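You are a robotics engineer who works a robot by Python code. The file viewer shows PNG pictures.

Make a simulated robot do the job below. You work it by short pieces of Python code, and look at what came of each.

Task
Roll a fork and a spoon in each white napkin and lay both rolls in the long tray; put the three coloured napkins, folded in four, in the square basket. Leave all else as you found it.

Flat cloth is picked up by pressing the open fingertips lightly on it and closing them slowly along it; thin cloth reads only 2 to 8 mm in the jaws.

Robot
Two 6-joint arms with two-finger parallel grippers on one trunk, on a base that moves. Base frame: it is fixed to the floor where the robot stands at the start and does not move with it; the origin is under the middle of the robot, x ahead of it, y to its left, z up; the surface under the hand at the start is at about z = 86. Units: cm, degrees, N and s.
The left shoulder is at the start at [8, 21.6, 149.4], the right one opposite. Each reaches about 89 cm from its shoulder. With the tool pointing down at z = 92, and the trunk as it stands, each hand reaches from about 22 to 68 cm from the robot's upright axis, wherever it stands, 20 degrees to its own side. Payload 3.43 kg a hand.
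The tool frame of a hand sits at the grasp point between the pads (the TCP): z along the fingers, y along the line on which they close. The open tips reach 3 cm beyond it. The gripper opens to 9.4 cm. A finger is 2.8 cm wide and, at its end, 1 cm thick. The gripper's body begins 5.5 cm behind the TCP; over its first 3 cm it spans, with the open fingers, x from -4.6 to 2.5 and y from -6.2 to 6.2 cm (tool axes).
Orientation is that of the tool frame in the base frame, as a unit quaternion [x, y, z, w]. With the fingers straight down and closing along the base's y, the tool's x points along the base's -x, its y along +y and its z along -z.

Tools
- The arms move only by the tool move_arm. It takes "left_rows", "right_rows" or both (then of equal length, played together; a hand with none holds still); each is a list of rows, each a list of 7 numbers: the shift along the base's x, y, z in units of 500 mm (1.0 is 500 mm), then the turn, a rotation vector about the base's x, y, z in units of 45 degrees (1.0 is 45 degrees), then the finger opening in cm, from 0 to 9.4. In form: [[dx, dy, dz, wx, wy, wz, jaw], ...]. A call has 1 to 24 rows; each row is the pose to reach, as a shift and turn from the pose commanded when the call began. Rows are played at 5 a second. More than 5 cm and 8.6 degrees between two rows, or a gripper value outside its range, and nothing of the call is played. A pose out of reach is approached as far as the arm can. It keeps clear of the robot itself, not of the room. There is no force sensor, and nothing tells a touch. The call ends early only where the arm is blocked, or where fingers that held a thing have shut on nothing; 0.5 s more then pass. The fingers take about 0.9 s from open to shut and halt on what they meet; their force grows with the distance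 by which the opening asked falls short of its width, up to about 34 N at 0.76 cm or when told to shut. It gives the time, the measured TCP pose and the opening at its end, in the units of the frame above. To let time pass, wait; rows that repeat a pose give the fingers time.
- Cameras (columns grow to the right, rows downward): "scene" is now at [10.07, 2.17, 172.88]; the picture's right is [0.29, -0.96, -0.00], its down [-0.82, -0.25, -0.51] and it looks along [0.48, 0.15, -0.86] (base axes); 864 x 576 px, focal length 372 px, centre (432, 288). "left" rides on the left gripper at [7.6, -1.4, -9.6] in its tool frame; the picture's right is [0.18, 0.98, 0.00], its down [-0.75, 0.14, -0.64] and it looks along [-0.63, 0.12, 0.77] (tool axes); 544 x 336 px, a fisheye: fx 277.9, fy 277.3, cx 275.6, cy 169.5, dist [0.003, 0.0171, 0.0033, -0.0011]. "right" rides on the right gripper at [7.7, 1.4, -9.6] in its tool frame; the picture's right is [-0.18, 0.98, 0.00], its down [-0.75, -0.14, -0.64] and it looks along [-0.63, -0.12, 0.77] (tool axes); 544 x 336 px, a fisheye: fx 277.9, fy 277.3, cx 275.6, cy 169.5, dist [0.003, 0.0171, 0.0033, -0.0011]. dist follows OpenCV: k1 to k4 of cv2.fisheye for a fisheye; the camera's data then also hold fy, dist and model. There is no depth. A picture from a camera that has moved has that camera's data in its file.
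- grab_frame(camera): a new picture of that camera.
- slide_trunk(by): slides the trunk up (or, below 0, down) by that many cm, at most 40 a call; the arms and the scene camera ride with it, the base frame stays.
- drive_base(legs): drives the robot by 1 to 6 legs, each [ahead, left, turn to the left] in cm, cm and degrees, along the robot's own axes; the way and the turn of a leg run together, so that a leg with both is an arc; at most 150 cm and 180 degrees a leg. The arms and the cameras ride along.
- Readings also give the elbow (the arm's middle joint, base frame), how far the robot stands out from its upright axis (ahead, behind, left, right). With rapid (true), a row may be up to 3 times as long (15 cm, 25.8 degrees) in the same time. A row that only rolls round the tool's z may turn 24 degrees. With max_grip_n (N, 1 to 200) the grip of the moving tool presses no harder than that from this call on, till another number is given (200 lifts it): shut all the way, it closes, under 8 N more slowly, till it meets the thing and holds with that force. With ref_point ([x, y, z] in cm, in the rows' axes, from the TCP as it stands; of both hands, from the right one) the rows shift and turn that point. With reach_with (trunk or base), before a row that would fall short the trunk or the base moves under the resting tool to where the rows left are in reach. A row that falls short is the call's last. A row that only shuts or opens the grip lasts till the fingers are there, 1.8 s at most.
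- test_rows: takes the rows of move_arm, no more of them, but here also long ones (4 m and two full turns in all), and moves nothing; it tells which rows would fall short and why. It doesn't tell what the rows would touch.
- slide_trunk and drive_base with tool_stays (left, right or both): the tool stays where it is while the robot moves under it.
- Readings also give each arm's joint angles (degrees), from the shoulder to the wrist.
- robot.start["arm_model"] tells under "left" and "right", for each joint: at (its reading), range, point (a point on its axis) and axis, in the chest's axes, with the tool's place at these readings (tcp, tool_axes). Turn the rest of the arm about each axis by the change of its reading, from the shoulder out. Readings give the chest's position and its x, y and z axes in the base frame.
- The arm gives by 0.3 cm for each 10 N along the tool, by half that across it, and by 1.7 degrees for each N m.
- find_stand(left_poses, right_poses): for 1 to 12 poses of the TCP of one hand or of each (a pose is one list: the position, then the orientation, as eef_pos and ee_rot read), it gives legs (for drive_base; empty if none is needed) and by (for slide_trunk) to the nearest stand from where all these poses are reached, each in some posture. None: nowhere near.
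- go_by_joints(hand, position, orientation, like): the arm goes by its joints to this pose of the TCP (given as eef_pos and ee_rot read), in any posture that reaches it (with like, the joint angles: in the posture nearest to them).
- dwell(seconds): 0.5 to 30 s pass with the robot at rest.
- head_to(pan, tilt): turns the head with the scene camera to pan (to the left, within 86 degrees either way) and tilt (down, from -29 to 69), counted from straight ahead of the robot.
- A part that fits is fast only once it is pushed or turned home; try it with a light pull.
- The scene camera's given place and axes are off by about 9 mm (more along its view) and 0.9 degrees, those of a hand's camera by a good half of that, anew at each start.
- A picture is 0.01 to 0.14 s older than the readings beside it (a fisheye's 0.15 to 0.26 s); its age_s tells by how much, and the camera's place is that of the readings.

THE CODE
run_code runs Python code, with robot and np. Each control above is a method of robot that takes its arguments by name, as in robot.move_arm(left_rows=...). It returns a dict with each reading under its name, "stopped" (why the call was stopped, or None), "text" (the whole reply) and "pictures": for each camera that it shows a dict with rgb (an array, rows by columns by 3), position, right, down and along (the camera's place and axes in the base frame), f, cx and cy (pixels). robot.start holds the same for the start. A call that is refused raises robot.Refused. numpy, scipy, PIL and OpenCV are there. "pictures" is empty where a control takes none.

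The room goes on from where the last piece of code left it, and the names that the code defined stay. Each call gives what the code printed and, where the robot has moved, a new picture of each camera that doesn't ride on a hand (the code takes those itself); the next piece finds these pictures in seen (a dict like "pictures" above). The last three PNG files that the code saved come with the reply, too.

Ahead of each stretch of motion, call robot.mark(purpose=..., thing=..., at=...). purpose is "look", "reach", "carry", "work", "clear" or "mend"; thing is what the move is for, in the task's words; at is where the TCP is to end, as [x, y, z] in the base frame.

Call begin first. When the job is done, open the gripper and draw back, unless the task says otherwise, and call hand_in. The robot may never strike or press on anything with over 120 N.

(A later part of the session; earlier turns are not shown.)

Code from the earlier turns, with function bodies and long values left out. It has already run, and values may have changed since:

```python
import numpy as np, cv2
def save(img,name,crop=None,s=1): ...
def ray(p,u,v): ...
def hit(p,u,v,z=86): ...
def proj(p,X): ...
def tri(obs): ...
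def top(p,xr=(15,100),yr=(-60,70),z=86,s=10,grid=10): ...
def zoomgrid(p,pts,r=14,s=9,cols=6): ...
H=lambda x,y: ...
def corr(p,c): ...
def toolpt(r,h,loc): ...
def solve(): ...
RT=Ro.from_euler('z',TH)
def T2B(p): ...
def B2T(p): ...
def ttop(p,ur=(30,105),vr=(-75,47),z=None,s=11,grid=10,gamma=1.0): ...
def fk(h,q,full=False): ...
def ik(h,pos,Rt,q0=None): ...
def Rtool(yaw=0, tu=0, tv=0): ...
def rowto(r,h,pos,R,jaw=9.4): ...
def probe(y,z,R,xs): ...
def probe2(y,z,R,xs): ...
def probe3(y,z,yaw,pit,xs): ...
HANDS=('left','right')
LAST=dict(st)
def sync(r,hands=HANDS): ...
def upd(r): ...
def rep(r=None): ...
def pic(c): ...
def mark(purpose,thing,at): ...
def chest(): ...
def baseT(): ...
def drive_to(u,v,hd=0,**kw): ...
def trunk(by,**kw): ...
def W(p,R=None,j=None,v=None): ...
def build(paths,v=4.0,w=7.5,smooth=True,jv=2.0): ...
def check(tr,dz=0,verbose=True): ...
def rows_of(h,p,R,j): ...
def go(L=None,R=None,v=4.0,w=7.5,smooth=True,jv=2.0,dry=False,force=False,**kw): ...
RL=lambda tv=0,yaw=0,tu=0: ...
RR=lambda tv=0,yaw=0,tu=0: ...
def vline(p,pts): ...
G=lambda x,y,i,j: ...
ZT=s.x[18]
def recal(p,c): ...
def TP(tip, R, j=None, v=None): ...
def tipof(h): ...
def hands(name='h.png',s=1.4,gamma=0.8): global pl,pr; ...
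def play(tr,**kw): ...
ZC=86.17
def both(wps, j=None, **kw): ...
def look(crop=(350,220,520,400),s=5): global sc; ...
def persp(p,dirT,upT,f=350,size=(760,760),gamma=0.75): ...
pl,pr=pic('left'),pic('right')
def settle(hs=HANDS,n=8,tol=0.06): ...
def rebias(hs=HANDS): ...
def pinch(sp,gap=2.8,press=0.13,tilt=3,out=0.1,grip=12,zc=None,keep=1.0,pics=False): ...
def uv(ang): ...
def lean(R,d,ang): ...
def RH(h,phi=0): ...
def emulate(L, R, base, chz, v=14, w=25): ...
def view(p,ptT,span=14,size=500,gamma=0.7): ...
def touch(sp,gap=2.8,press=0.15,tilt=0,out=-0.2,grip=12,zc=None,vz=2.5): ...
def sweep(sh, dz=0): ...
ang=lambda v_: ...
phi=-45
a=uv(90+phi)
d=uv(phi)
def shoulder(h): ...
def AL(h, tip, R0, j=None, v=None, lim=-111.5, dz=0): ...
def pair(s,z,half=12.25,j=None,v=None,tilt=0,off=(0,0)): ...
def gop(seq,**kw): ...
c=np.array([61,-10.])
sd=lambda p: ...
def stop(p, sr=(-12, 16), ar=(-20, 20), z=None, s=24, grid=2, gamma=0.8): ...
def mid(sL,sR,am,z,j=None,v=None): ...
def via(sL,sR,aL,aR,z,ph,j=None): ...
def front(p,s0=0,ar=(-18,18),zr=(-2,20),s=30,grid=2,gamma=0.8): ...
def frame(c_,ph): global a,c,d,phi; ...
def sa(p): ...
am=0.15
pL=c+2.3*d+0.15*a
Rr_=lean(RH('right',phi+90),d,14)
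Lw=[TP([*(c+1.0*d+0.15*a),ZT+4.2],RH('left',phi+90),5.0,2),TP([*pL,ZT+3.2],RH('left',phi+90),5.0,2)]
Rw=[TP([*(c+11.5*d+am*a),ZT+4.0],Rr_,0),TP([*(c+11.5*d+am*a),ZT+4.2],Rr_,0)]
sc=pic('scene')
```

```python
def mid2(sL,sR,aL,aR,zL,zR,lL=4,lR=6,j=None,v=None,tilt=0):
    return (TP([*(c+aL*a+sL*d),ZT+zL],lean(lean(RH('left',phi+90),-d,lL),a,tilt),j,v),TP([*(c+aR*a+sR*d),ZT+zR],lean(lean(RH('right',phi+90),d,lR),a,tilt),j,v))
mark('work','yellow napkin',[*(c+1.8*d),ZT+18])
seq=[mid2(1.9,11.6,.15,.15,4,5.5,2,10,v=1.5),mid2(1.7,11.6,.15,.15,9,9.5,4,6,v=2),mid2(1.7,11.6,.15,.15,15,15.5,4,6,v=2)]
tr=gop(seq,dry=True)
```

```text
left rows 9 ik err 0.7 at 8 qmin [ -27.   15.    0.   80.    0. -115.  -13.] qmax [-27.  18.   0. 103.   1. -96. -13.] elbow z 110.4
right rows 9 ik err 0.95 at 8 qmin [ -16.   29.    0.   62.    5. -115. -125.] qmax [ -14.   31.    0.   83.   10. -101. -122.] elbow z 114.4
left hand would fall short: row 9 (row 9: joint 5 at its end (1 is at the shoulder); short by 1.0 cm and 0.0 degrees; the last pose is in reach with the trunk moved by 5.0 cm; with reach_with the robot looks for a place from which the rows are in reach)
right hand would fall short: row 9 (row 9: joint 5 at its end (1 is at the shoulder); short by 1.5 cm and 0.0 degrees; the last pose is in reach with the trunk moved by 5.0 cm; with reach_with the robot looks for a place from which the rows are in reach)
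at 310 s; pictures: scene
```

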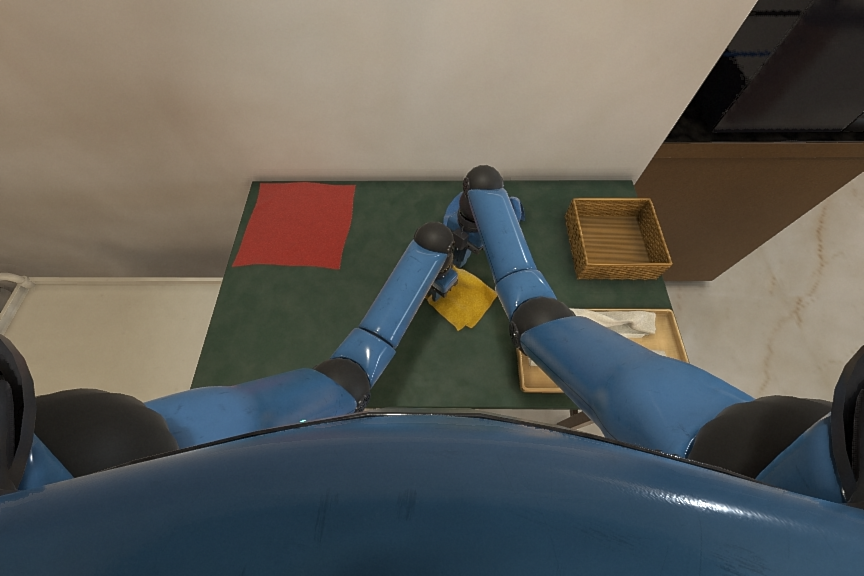

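```python
def hold(cu,cv,ph,z,tilt,sep=9.9,lL=4,lR=6,dz=0.5,j=None,v=None):
    # both hands on a crease whose middle is at (cu,cv), its direction uv(ph) from the left hand to the right
    d_=uv(ph);a_=uv(ph+90);m=np.array([cu,cv])
    return (TP([*(m-d_*sep/2),ZT+z],lean(lean(RH('left',ph+90),-d_,lL),a_,tilt),j,v),TP([*(m+d_*sep/2),ZT+z+dz],lean(lean(RH('right',ph+90),d_,lR),a_,tilt),j,v))
def feas(pairs,base,chz):
    u0,v0,h0=baseT();c_,A=chest();sh=np.array([u0-base[0],v0-base[1],c_[2]-chz]);out=[]
    for i,h in enumerate(HANDS):
        q=np.array(LAST[h+'_joint angles']);Q=[];E=[];EZ=[]
        for pr_ in pairs:
            w_=pr_[i];q,e=ik(h,A.T@(T2B(w_[0]+sh)-c_),A.T@(RT*w_[1]).as_matrix(),q);Q.append(q.copy());E.append(e);EZ.append(fk(h,q,True)[2][3][2]+chz)
        Q=np.array(Q);out.append((round(max(E),2),round(Q[:,3].min()),round(Q[:,5].min()),round(min(EZ)-ZT)))
    return out
for base in ((12,-45),(12,-50),(10,-50),(13,-55)):
  for chz in (144.4,141,138):
    for t0,t1 in ((-22,-20),(-28,-28)):
        P=[hold(66,-57.5,-90,22,t0),hold(69.5,-57.5,-90,22,t0),hold(69.5,-57.5,-90,13,t0),hold(75,-57.5,-90,7,t1),hold(81.5,-57.5,-90,1.5,t1)]
        print(base,chz,t0,t1,feas(P,base,chz))
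```

```text
(12, -45) 144.4 -22 -20 [(np.float64(0.91), 12, -107, 27), (np.float64(0.0), 55, -113, 24)]
(12, -45) 144.4 -28 -28 [(np.float64(0.0), 26, -102, 26), (np.float64(0.0), 62, -106, 23)]
(12, -45) 141 -22 -20 [(np.float64(0.0), 27, -112, 24), (np.float64(1.1), 62, -115, 21)]
(12, -45) 141 -28 -28 [(np.float64(0.0), 42, -107, 23), (np.float64(0.0), 69, -113, 20)]
(12, -45) 138 -22 -20 [(np.float64(0.48), 40, -115, 22), (np.float64(2.59), 68, -115, 18)]
(12, -45) 138 -28 -28 [(np.float64(0.0), 50, -112, 20), (np.float64(0.84), 75, -115, 18)]
(12, -50) 144.4 -22 -20 [(np.float64(0.0), 29, -109, 26), (np.float64(0.0), 53, -112, 24)]
(12, -50) 144.4 -28 -28 [(np.float64(0.0), 43, -103, 25), (np.float64(0.0), 61, -106, 23)]
(12, -50) 141 -22 -20 [(np.float64(0.0), 43, -114, 23), (np.float64(0.88), 61, -115, 21)]
(12, -50) 141 -28 -28 [(np.float64(0.0), 53, -109, 22), (np.float64(0.0), 68, -112, 20)]
(12, -50) 138 -22 -20 [(np.float64(1.19), 51, -115, 20), (np.float64(2.38), 67, -115, 19)]
(12, -50) 138 -28 -28 [(np.float64(0.0), 59, -114, 19), (np.float64(0.65), 73, -115, 18)]
(10, -50) 144.4 -22 -20 [(np.float64(0.72), 12, -107, 26), (np.float64(0.0), 44, -111, 25)]
(10, -50) 144.4 -28 -28 [(np.float64(0.0), 30, -102, 25), (np.float64(0.0), 53, -105, 24)]
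(10, -50) 141 -22 -20 [(np.float64(0.0), 30, -112, 24), (np.float64(0.44), 53, -115, 22)]
(10, -50) 141 -28 -28 [(np.float64(0.0), 44, -107, 23), (np.float64(0.0), 62, -111, 21)]
(10, -50) 138 -22 -20 [(np.float64(0.6), 41, -115, 21), (np.float64(1.92), 60, -115, 19)]
(10, -50) 138 -28 -28 [(np.float64(0.0), 52, -112, 20), (np.float64(0.21), 67, -115, 18)]
(13, -55) 144.4 -22 -20 [(np.float64(0.0), 47, -111, 24), (np.float64(0.0), 54, -112, 24)]
(13, -55) 144.4 -28 -28 [(np.float64(0.0), 55, -105, 24), (np.float64(0.0), 61, -106, 23)]
(13, -55) 141 -22 -20 [(np.float64(0.45), 56, -115, 22), (np.float64(0.81), 61, -115, 21)]
(13, -55) 141 -28 -28 [(np.float64(0.0), 63, -111, 21), (np.float64(0.0), 68, -112, 20)]
(13, -55) 138 -22 -20 [(np.float64(1.93), 62, -115, 19), (np.float64(2.3), 67, -115, 19)]
(13, -55) 138 -28 -28 [(np.float64(0.27), 69, -115, 18), (np.float64(0.61), 74, -115, 18)]
at 310 s; pictures: none, as the robot has not moved
```

```python
m0=c+6.65*d+0.15*a
seq=[mid2(1.9,11.6,.15,.15,4,5.5,2,10,v=1.5),hold(*m0,phi,9,-4,v=2),hold(*m0,phi,15,-12,v=2)]
gop(seq)
rep()
look((330,180,560,380),4.5)
save(np.hstack([view(pl,[*(c-1*d),ZT+9],span=14,size=750),view(pr,[*(c+13*d),ZT+9],span=14,size=750)]),'v.png')
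```

```text
left pos [ 61.23 -12.02 103.93] err [ 0.   -0.09  0.1 ] rot err [-0.1  0.   0. ] jaw 0.3 q [-33.1, 17.0, 0.0, 103.8, -12.6, -114.9, -12.9] elbow z 110.8
right pos [ 69.15 -18.75 104.37] err [-0.05 -0.11  0.05] rot err [-0.2  0.2 -0.2] jaw 0.12 q [-12.8, 24.5, 0.0, 93.0, 12.8, -111.4, -122.7] elbow z 113.0
t 312.1 base [ 13.1 -12.1] -0.1 chest [ 13.1 -12.1 144.4] stopped None
at 313 s; pictures: scene, h.png, s.png, v.png
```

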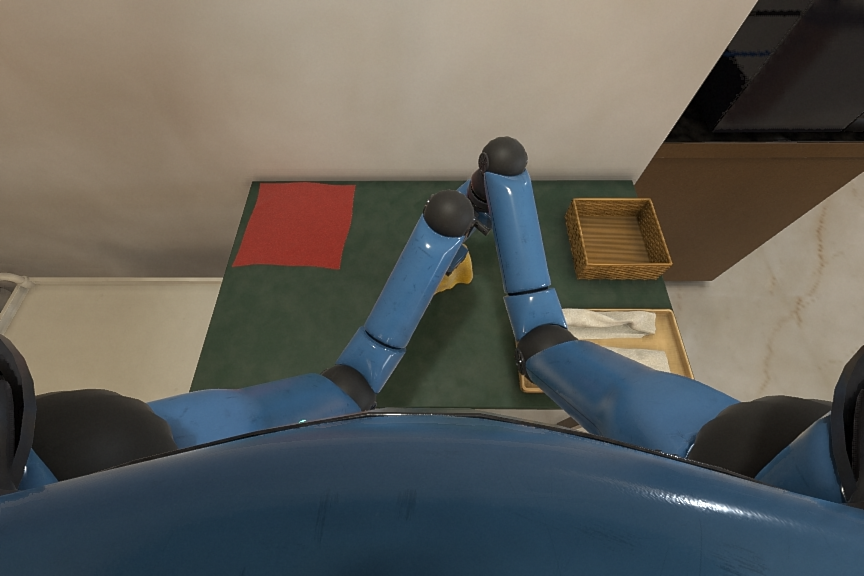

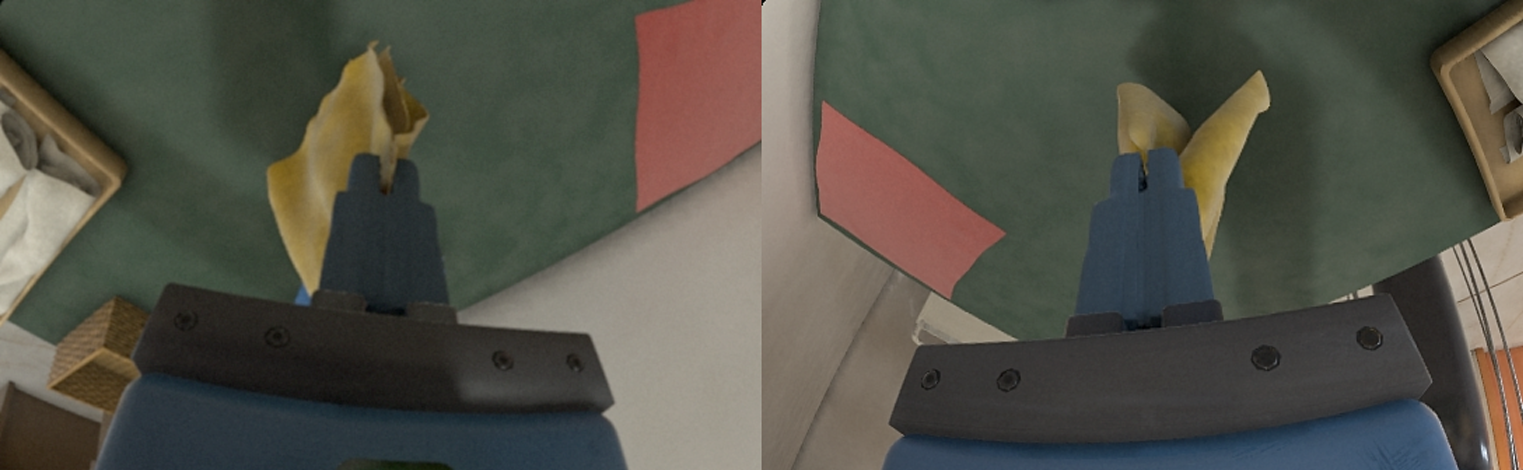

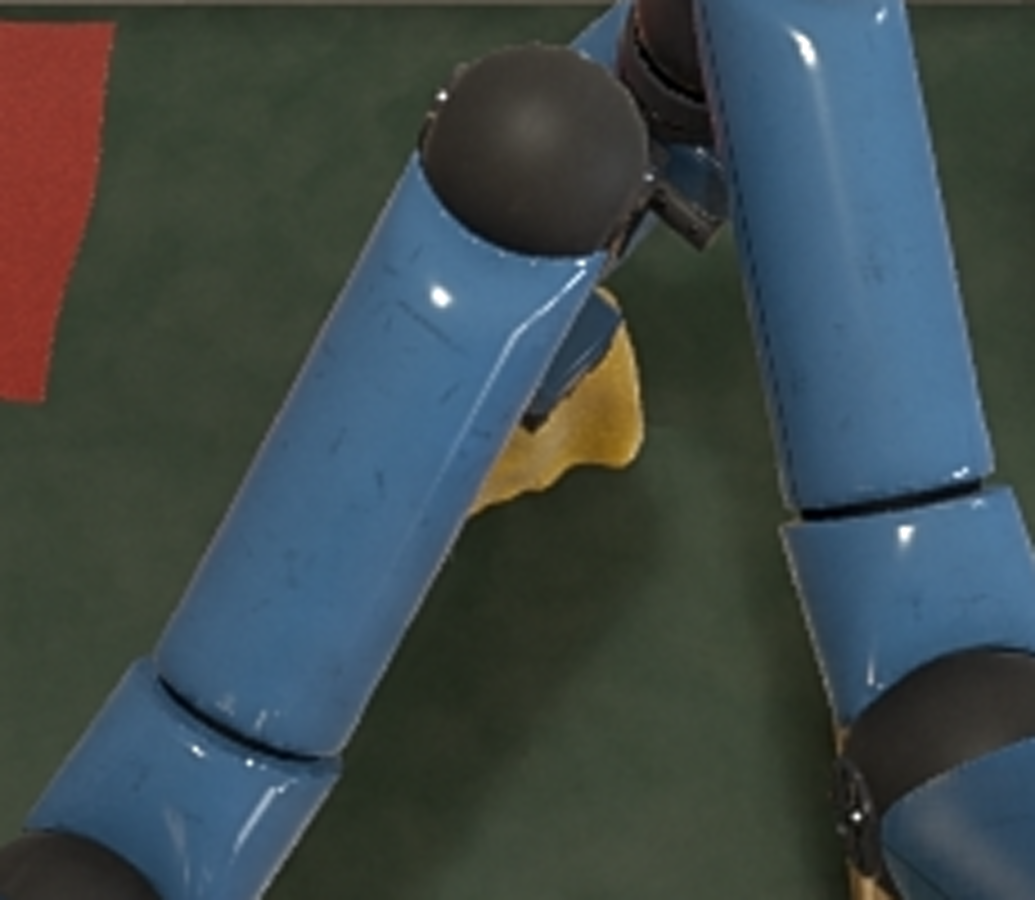

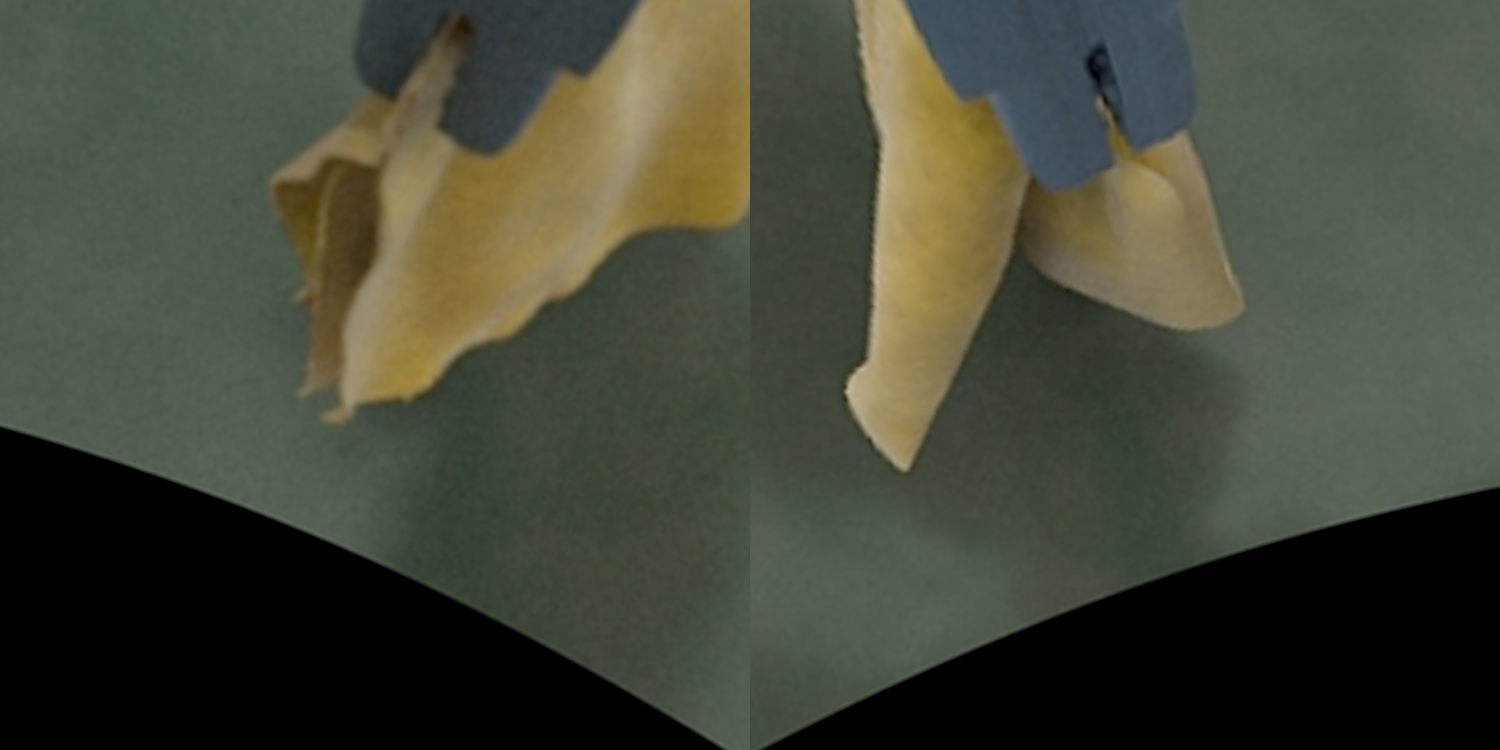

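```python
mark('carry','yellow napkin',[82,-52.5,ZT+4.5])
seq=[hold(68,-17,-62,19,-20),hold(72.5,-19.6,-90,22.5,-25)]
gop(seq,v=3,w=6)
rep()
drive_to(12,-50)
rep()
look((330,140,560,340),4.5)
```

```text
left pos [ 71.3  -14.49 111.1 ] err [ 0.07 -0.04 -0.02] rot err [-0.3 -0.1  0.3] jaw 0.3 q [-28.2, 26.4, 0.0, 100.4, -8.1, -102.5, -65.5] elbow z 113.6
right pos [ 71.3  -24.89 111.65] err [ 0.06 -0.02  0.04] rot err [-0.2  0.1  0.2] jaw 0.12 q [-9.4, 20.4, 0.0, 111.5, 2.1, -106.4, -81.4] elbow z 111.7
t 315.2 base [ 13.1 -12.1] -0.1 chest [ 13.2 -12.1 144.4] stopped None
left pos [ 70.12 -51.79 111.12] err [0. 0. 0.] rot err [0. 0. 0.] jaw 0.3 q [-28.2, 26.4, 0.0, 100.5, -8.2, -102.7, -66.0] elbow z 113.6
right pos [ 70.2  -62.22 111.61] err [0. 0. 0.] rot err [0. 0. 0.] jaw 0.12 q [-9.4, 20.3, 0.0, 111.6, 2.1, -106.5, -81.5] elbow z 111.7
t 318.5 base [ 11.8 -49.6] 0.2 chest [ 12.  -49.8 144.4] stopped None
at 319 s; pictures: scene, h.png, s.png
```

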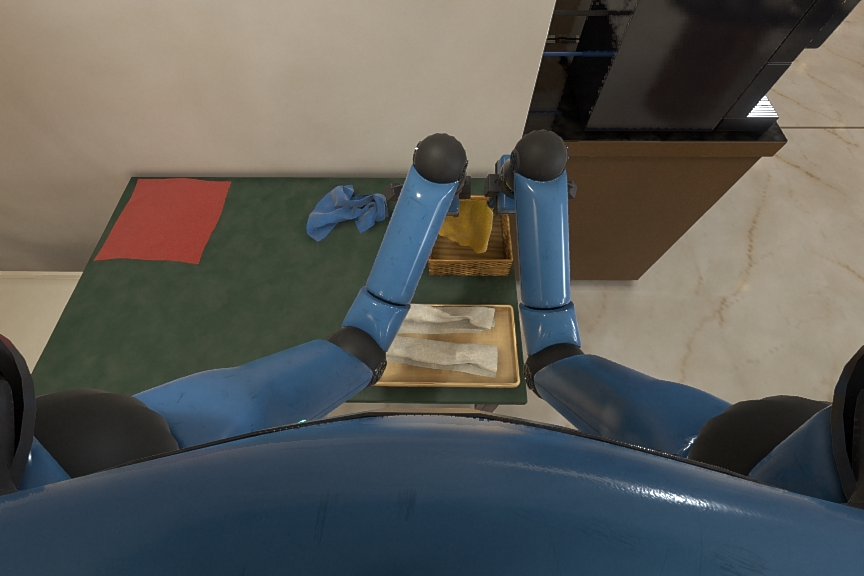

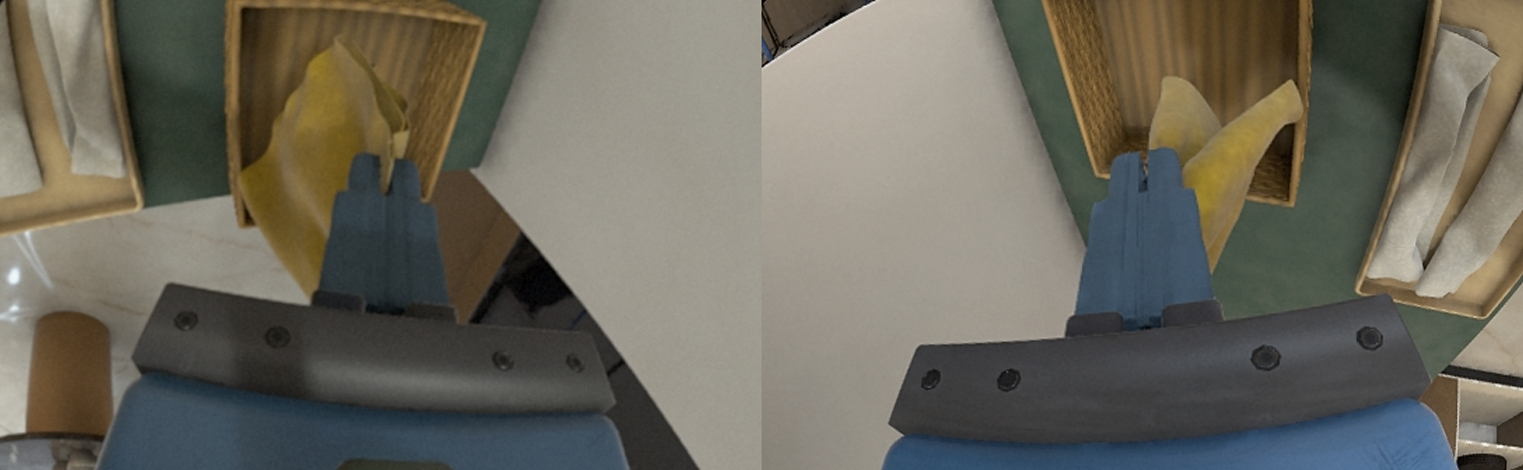

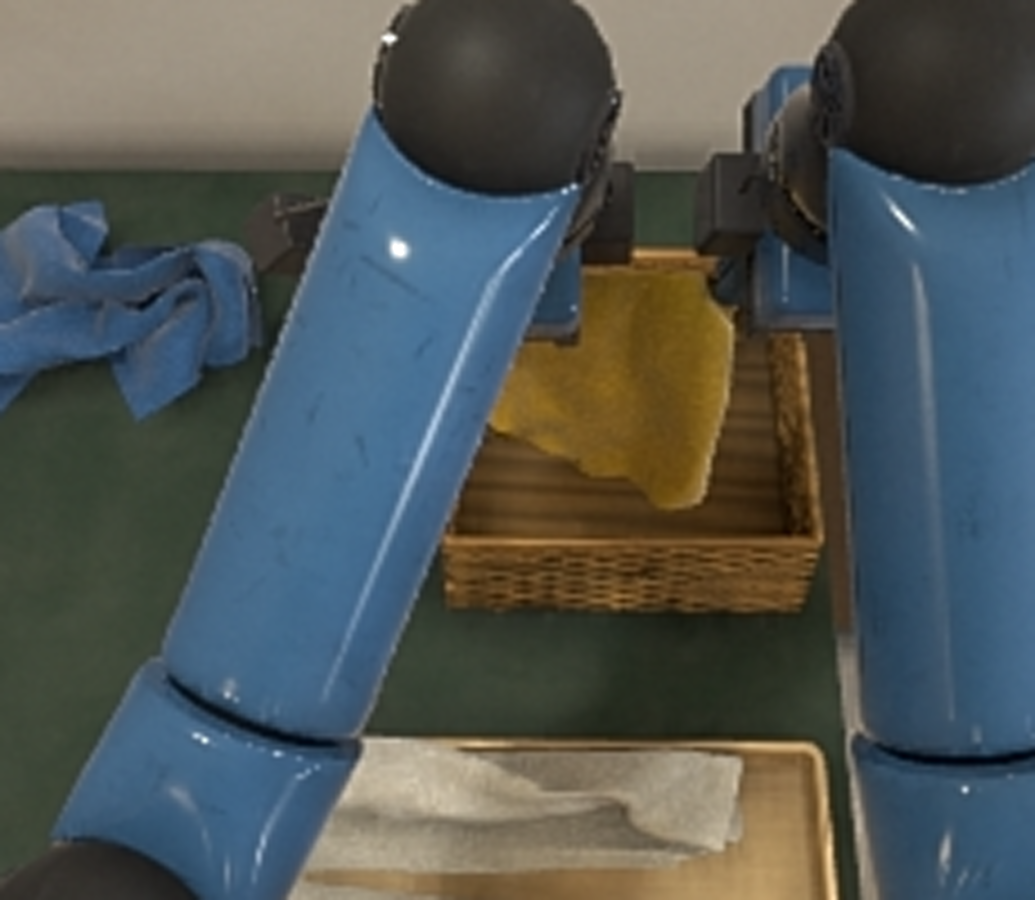

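```python
save(np.hstack([ttop(p_,(62,92),(-72,-42),z=ZT+7.7,s=17,grid=2,gamma=0.7) for p_ in (pl,pr,sc)]),'t.png')
save(np.hstack([ttop(p_,(62,92),(-72,-42),z=ZT+0.5,s=17,grid=2,gamma=0.7) for p_ in (pl,pr,sc)]),'t2.png')
def S(x,y): return (sc,330+x/4.5,140+y/4.5)
def PL(x,y): return (pl,x/1.4,y/1.4)
def PR(x,y): return (pr,x/1.4-544,y/1.4)
def T3(*o): X,e=tri(o);X=B2T(X);return np.round([X[0],X[1],X[2]-ZT],1),e
print('near half right corner',T3(S(695,505),PR(1292,82),PL(243,172)))
print('left bottom',T3(S(487,430),PL(337,38)))
print(tipof('left'),tipof('right'))
```

```text
near half right corner (array([ 67.6, -60.2,   9.8]), [0.48, 0.15, 0.39])
left bottom (array([ 73.8, -50.2,   8.2]), [0.27, 0.27])
[ 71.38866366 -51.98978227 108.40671669] [ 71.4528594 -61.8957976 108.9035329]
at 319 s; pictures: t.png, t2.png
```

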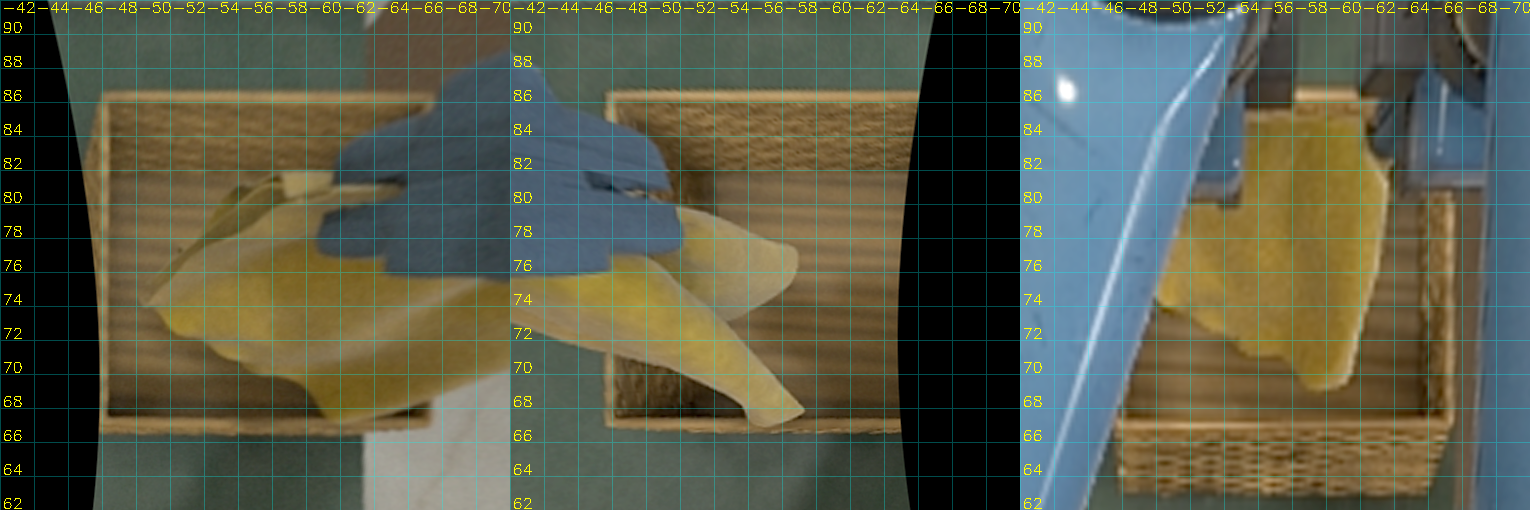

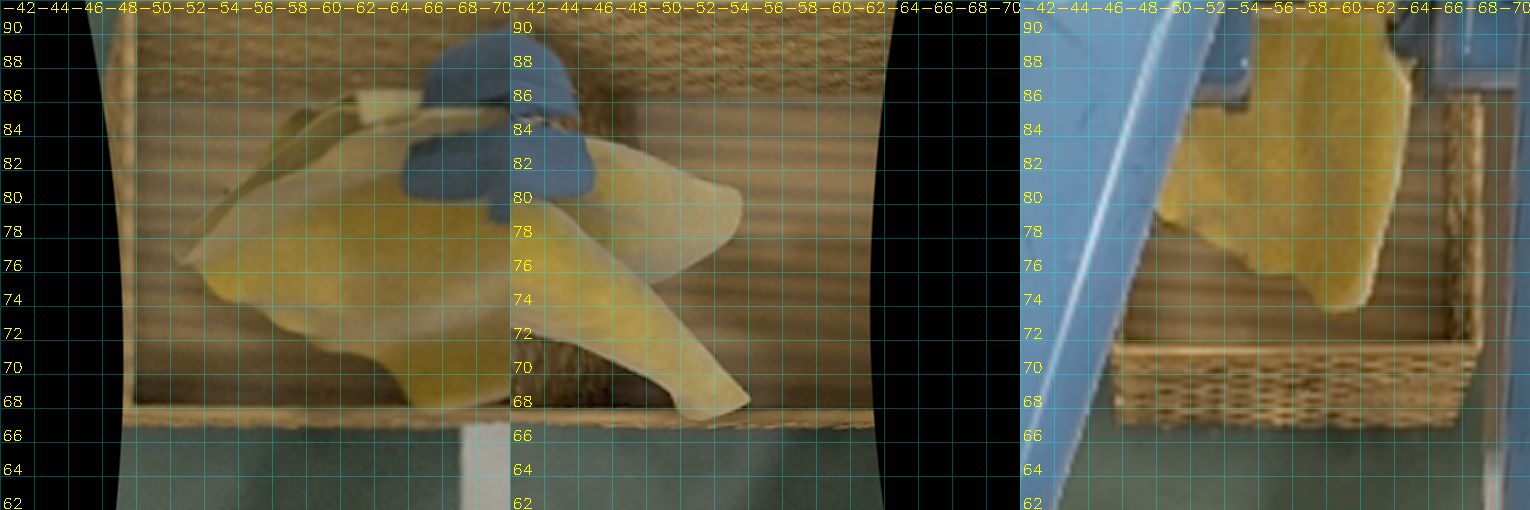

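```python
vb=-58.2
PATH=[(66,22.3,-28,3),(61.5,20.0,-30,2.5),(65,17.6,-28,2),(70,13.8,-25,2),(74.5,9,-23,2),(78,4.8,-22,1.6),(81,1.7,-22,1.2)]
seq=[hold(u_,vb,-90,z_,t_,dz=0.3,v=v_) for u_,z_,t_,v_ in PATH]
gop(seq,dry=True);
```

```text
left rows 20 ik err 0.0 at 6 qmin [ -38.   12.    0.   35.  -15. -104.  -64.] qmax [-24.  42.   0. 117.  -6. -55. -60.] elbow z 109.6
right rows 20 ik err 0.0 at 8 qmin [ -11.    1.    0.   58.    0. -107.  -86.] qmax [ -6.  29.   0. 131.   4. -65. -80.] elbow z 108.3
every row is in reach
at 319 s; pictures: scene
```

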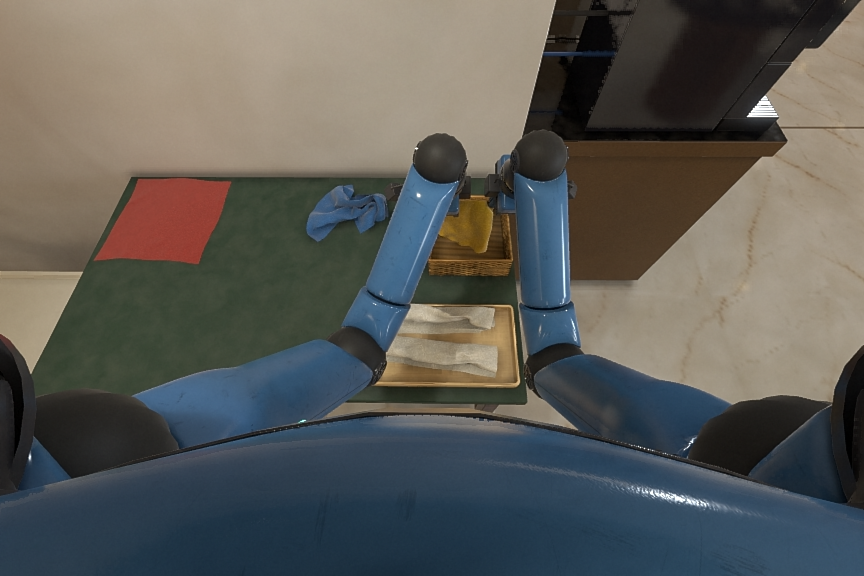

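```python
vb=-57.7
seq=[hold(u_,vb,-90,z_,t_,dz=0.3,v=v_,lL=4.5,lR=4) for u_,z_,t_,v_ in PATH]
gop(seq[:-1])
rep()
look((380,140,580,320),5)
```

```text
left pos [ 76.84 -52.38  93.5 ] err [-0.04  0.14  0.02] rot err [-0.  -0.3 -0. ] jaw 0.3 q [-24.8, 32.0, 0.0, 58.9, -5.3, -68.8, -65.2] elbow z 115.6
right pos [ 76.78 -62.67  93.82] err [-0.09  0.19  0.04] rot err [-0.2 -0.2 -0.2] jaw 0.12 q [-8.2, 23.1, 0.0, 74.0, 0.6, -74.7, -82.3] elbow z 112.5
t 322.7 base [ 11.8 -49.6] 0.2 chest [ 12.  -49.7 144.4] stopped None
at 323 s; pictures: scene, h.png, s.png
```

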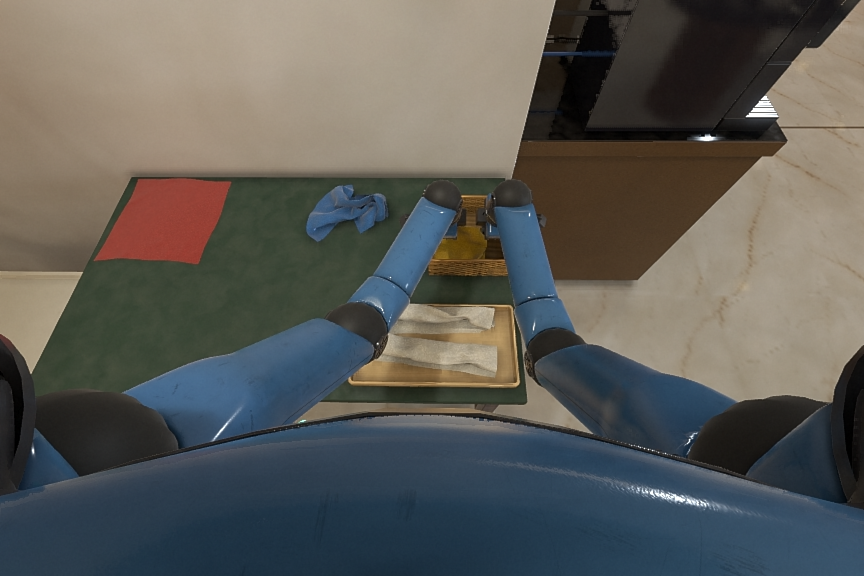

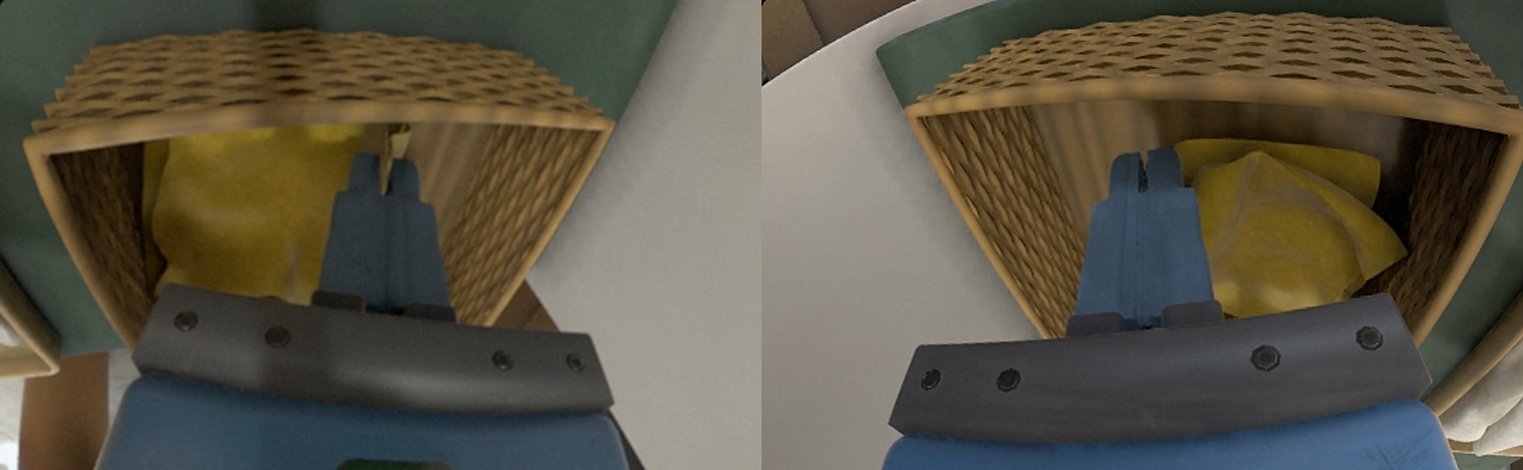

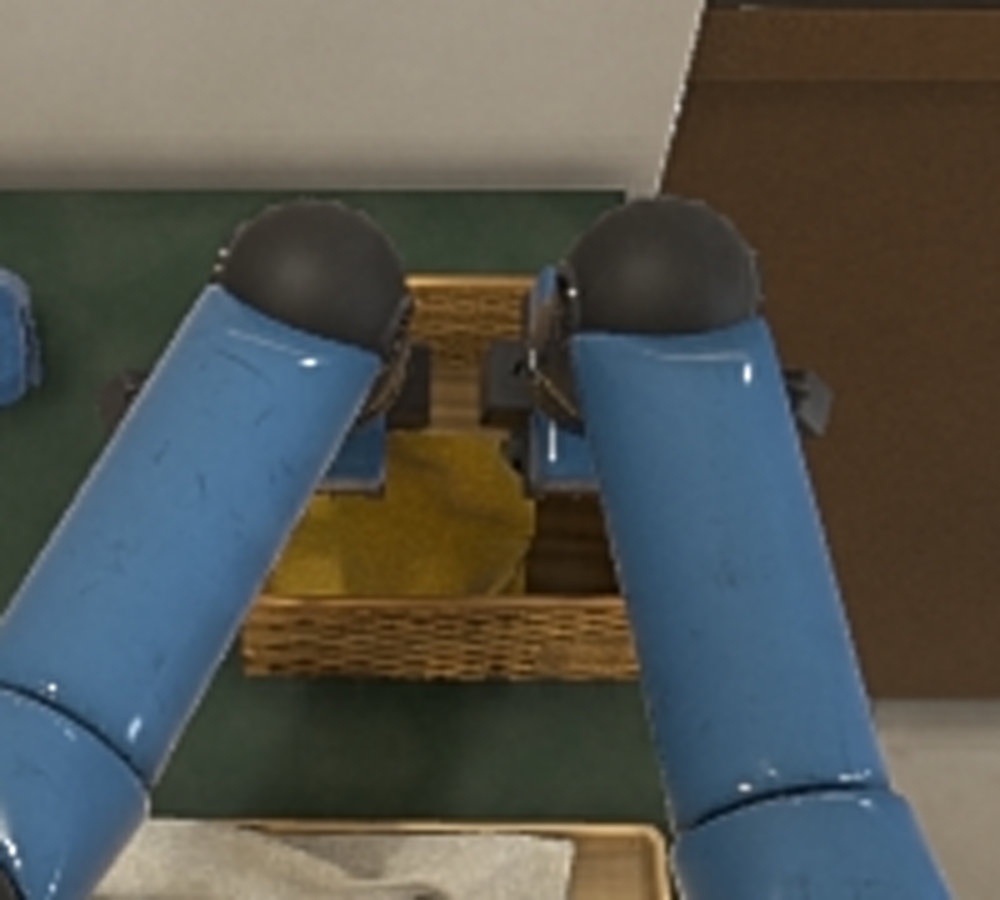

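```python
gop([hold(80.3,vb,-90,3.0,-22,dz=0.2,v=1.2,lL=4.5,lR=4),hold(81.8,vb,-90,1.8,-22,dz=0.1,v=0.8,lL=4.5,lR=4)])
rep()
look((380,140,580,320),5)
save(np.hstack([ttop(p_,(64,90),(-70,-45),z=ZT+1.3,s=20,grid=2,gamma=0.6) for p_ in (pl,pr,sc)]),'t.png')
```

```text
left pos [ 80.67 -52.35  90.51] err [-0.01  0.16  0.03] rot err [-0.  -0.3 -0. ] jaw 0.3 q [-23.2, 43.4, 0.0, 32.8, -5.3, -54.1, -65.5] elbow z 120.6
right pos [ 80.67 -62.76  90.64] err [-0.01  0.1   0.06] rot err [-0.3 -0.1 -0.2] jaw 0.12 q [-7.6, 31.1, 0.0, 55.4, 0.9, -64.1, -83.2] elbow z 115.3
t 324.2 base [ 11.8 -49.6] 0.2 chest [ 12.1 -49.7 144.4] stopped None
at 324 s; pictures: scene, h.png, s.png, t.png
```

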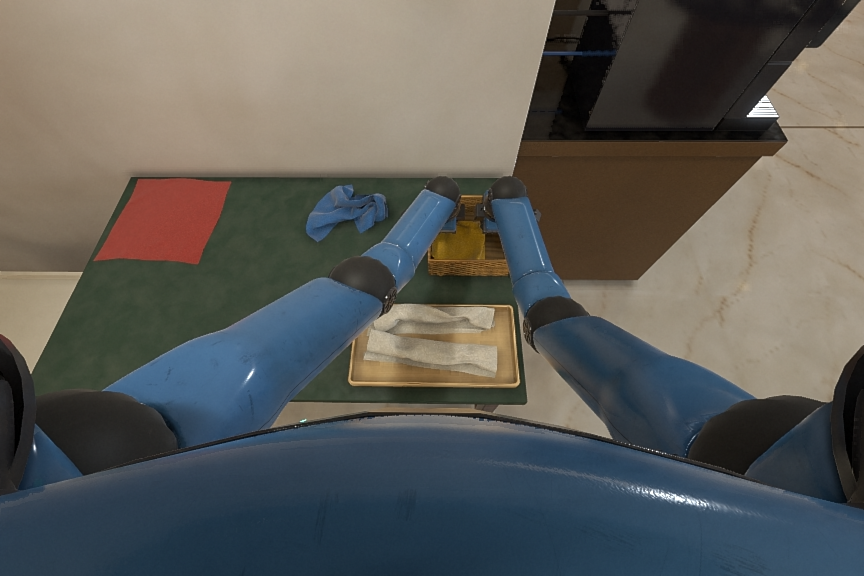

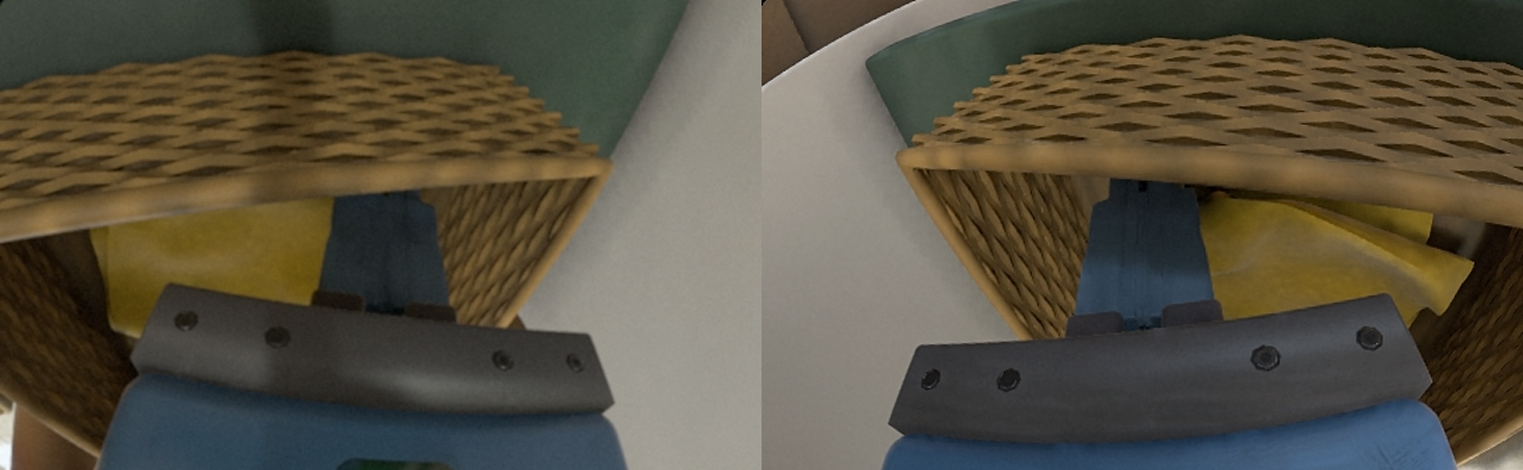

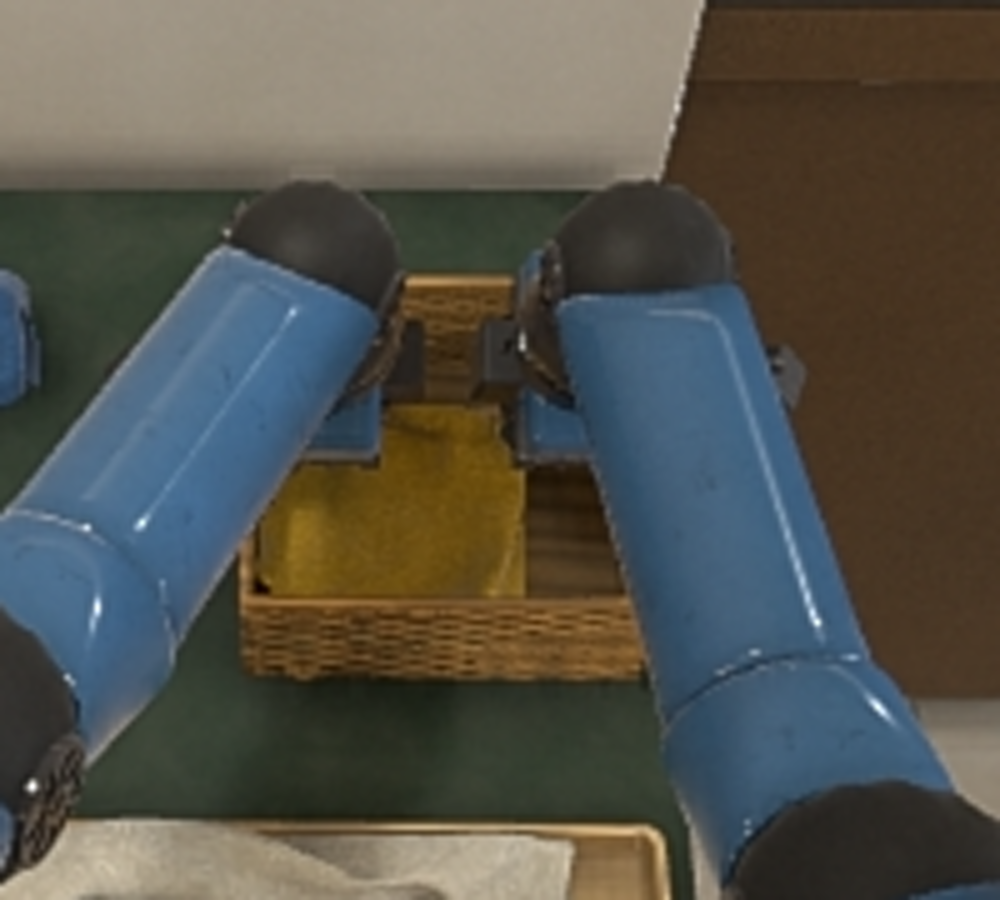

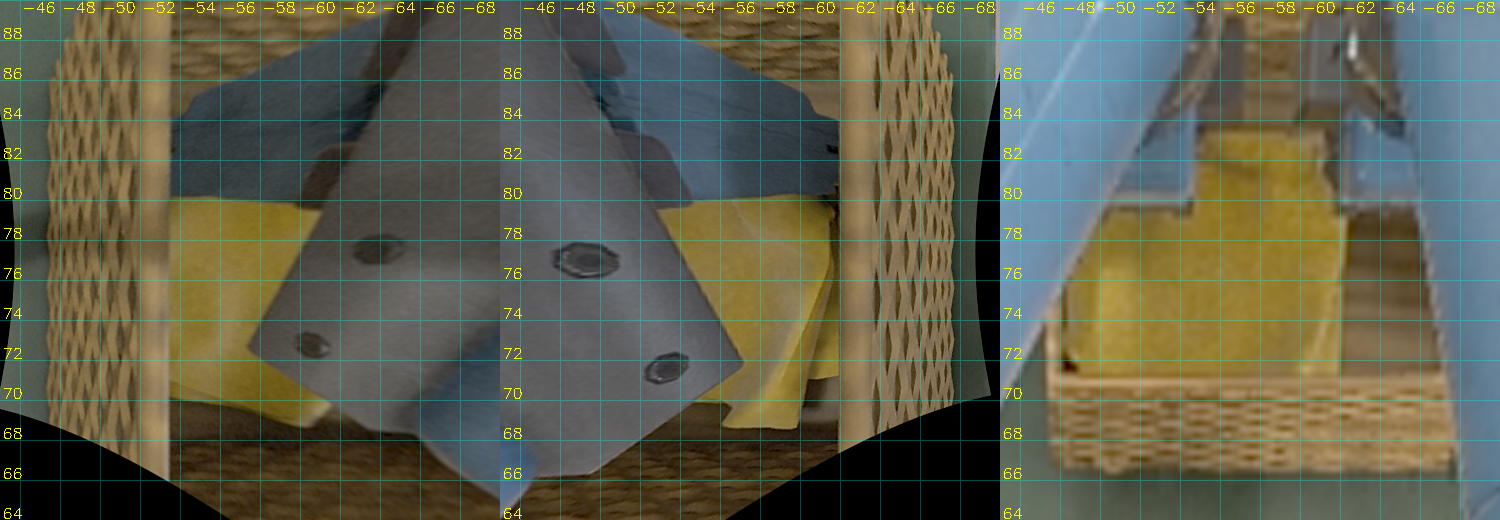

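```python
mark('clear','yellow napkin',[77,-50,ZT+19])
kw=dict(dz=0.1,lL=4.5,lR=4)
gop([hold(82.5,vb,-90,2.0,-22,j=1.8,v=0.35,**kw),hold(83.0,vb,-90,4.8,-22,j=1.8,v=1.5,**kw),hold(80.5,vb,-90,11,-20,j=2.8,v=3,sep=11,**kw),hold(78,vb,-90,16,-17,j=2.8,sep=14,**kw)],max_grip_n=200)
rep()
look((380,140,580,320),5)
save(np.hstack([ttop(p_,(64,90),(-70,-45),z=ZT+1.3,s=20,grid=2,gamma=0.6) for p_ in (pl,pr,sc)]),'t.png')
```

```text
left pos [ 77.05 -50.25 104.76] err [-0.07  0.22 -0.  ] rot err [-0.3  0.1  0. ] jaw 2.88 q [-21.9, 35.3, 0.0, 74.7, -1.7, -92.4, -69.2] elbow z 117.0
right pos [ 77.08 -64.73 104.92] err [-0.05  0.18  0.05] rot err [-0.3  0.  -0.2] jaw 2.64 q [-5.7, 29.2, 0.0, 85.5, 2.0, -97.5, -84.1] elbow z 114.6
t 326.6 base [ 11.8 -49.6] 0.2 chest [ 12.  -49.7 144.4] stopped None
at 327 s; pictures: scene, h.png, s.png, t.png
```

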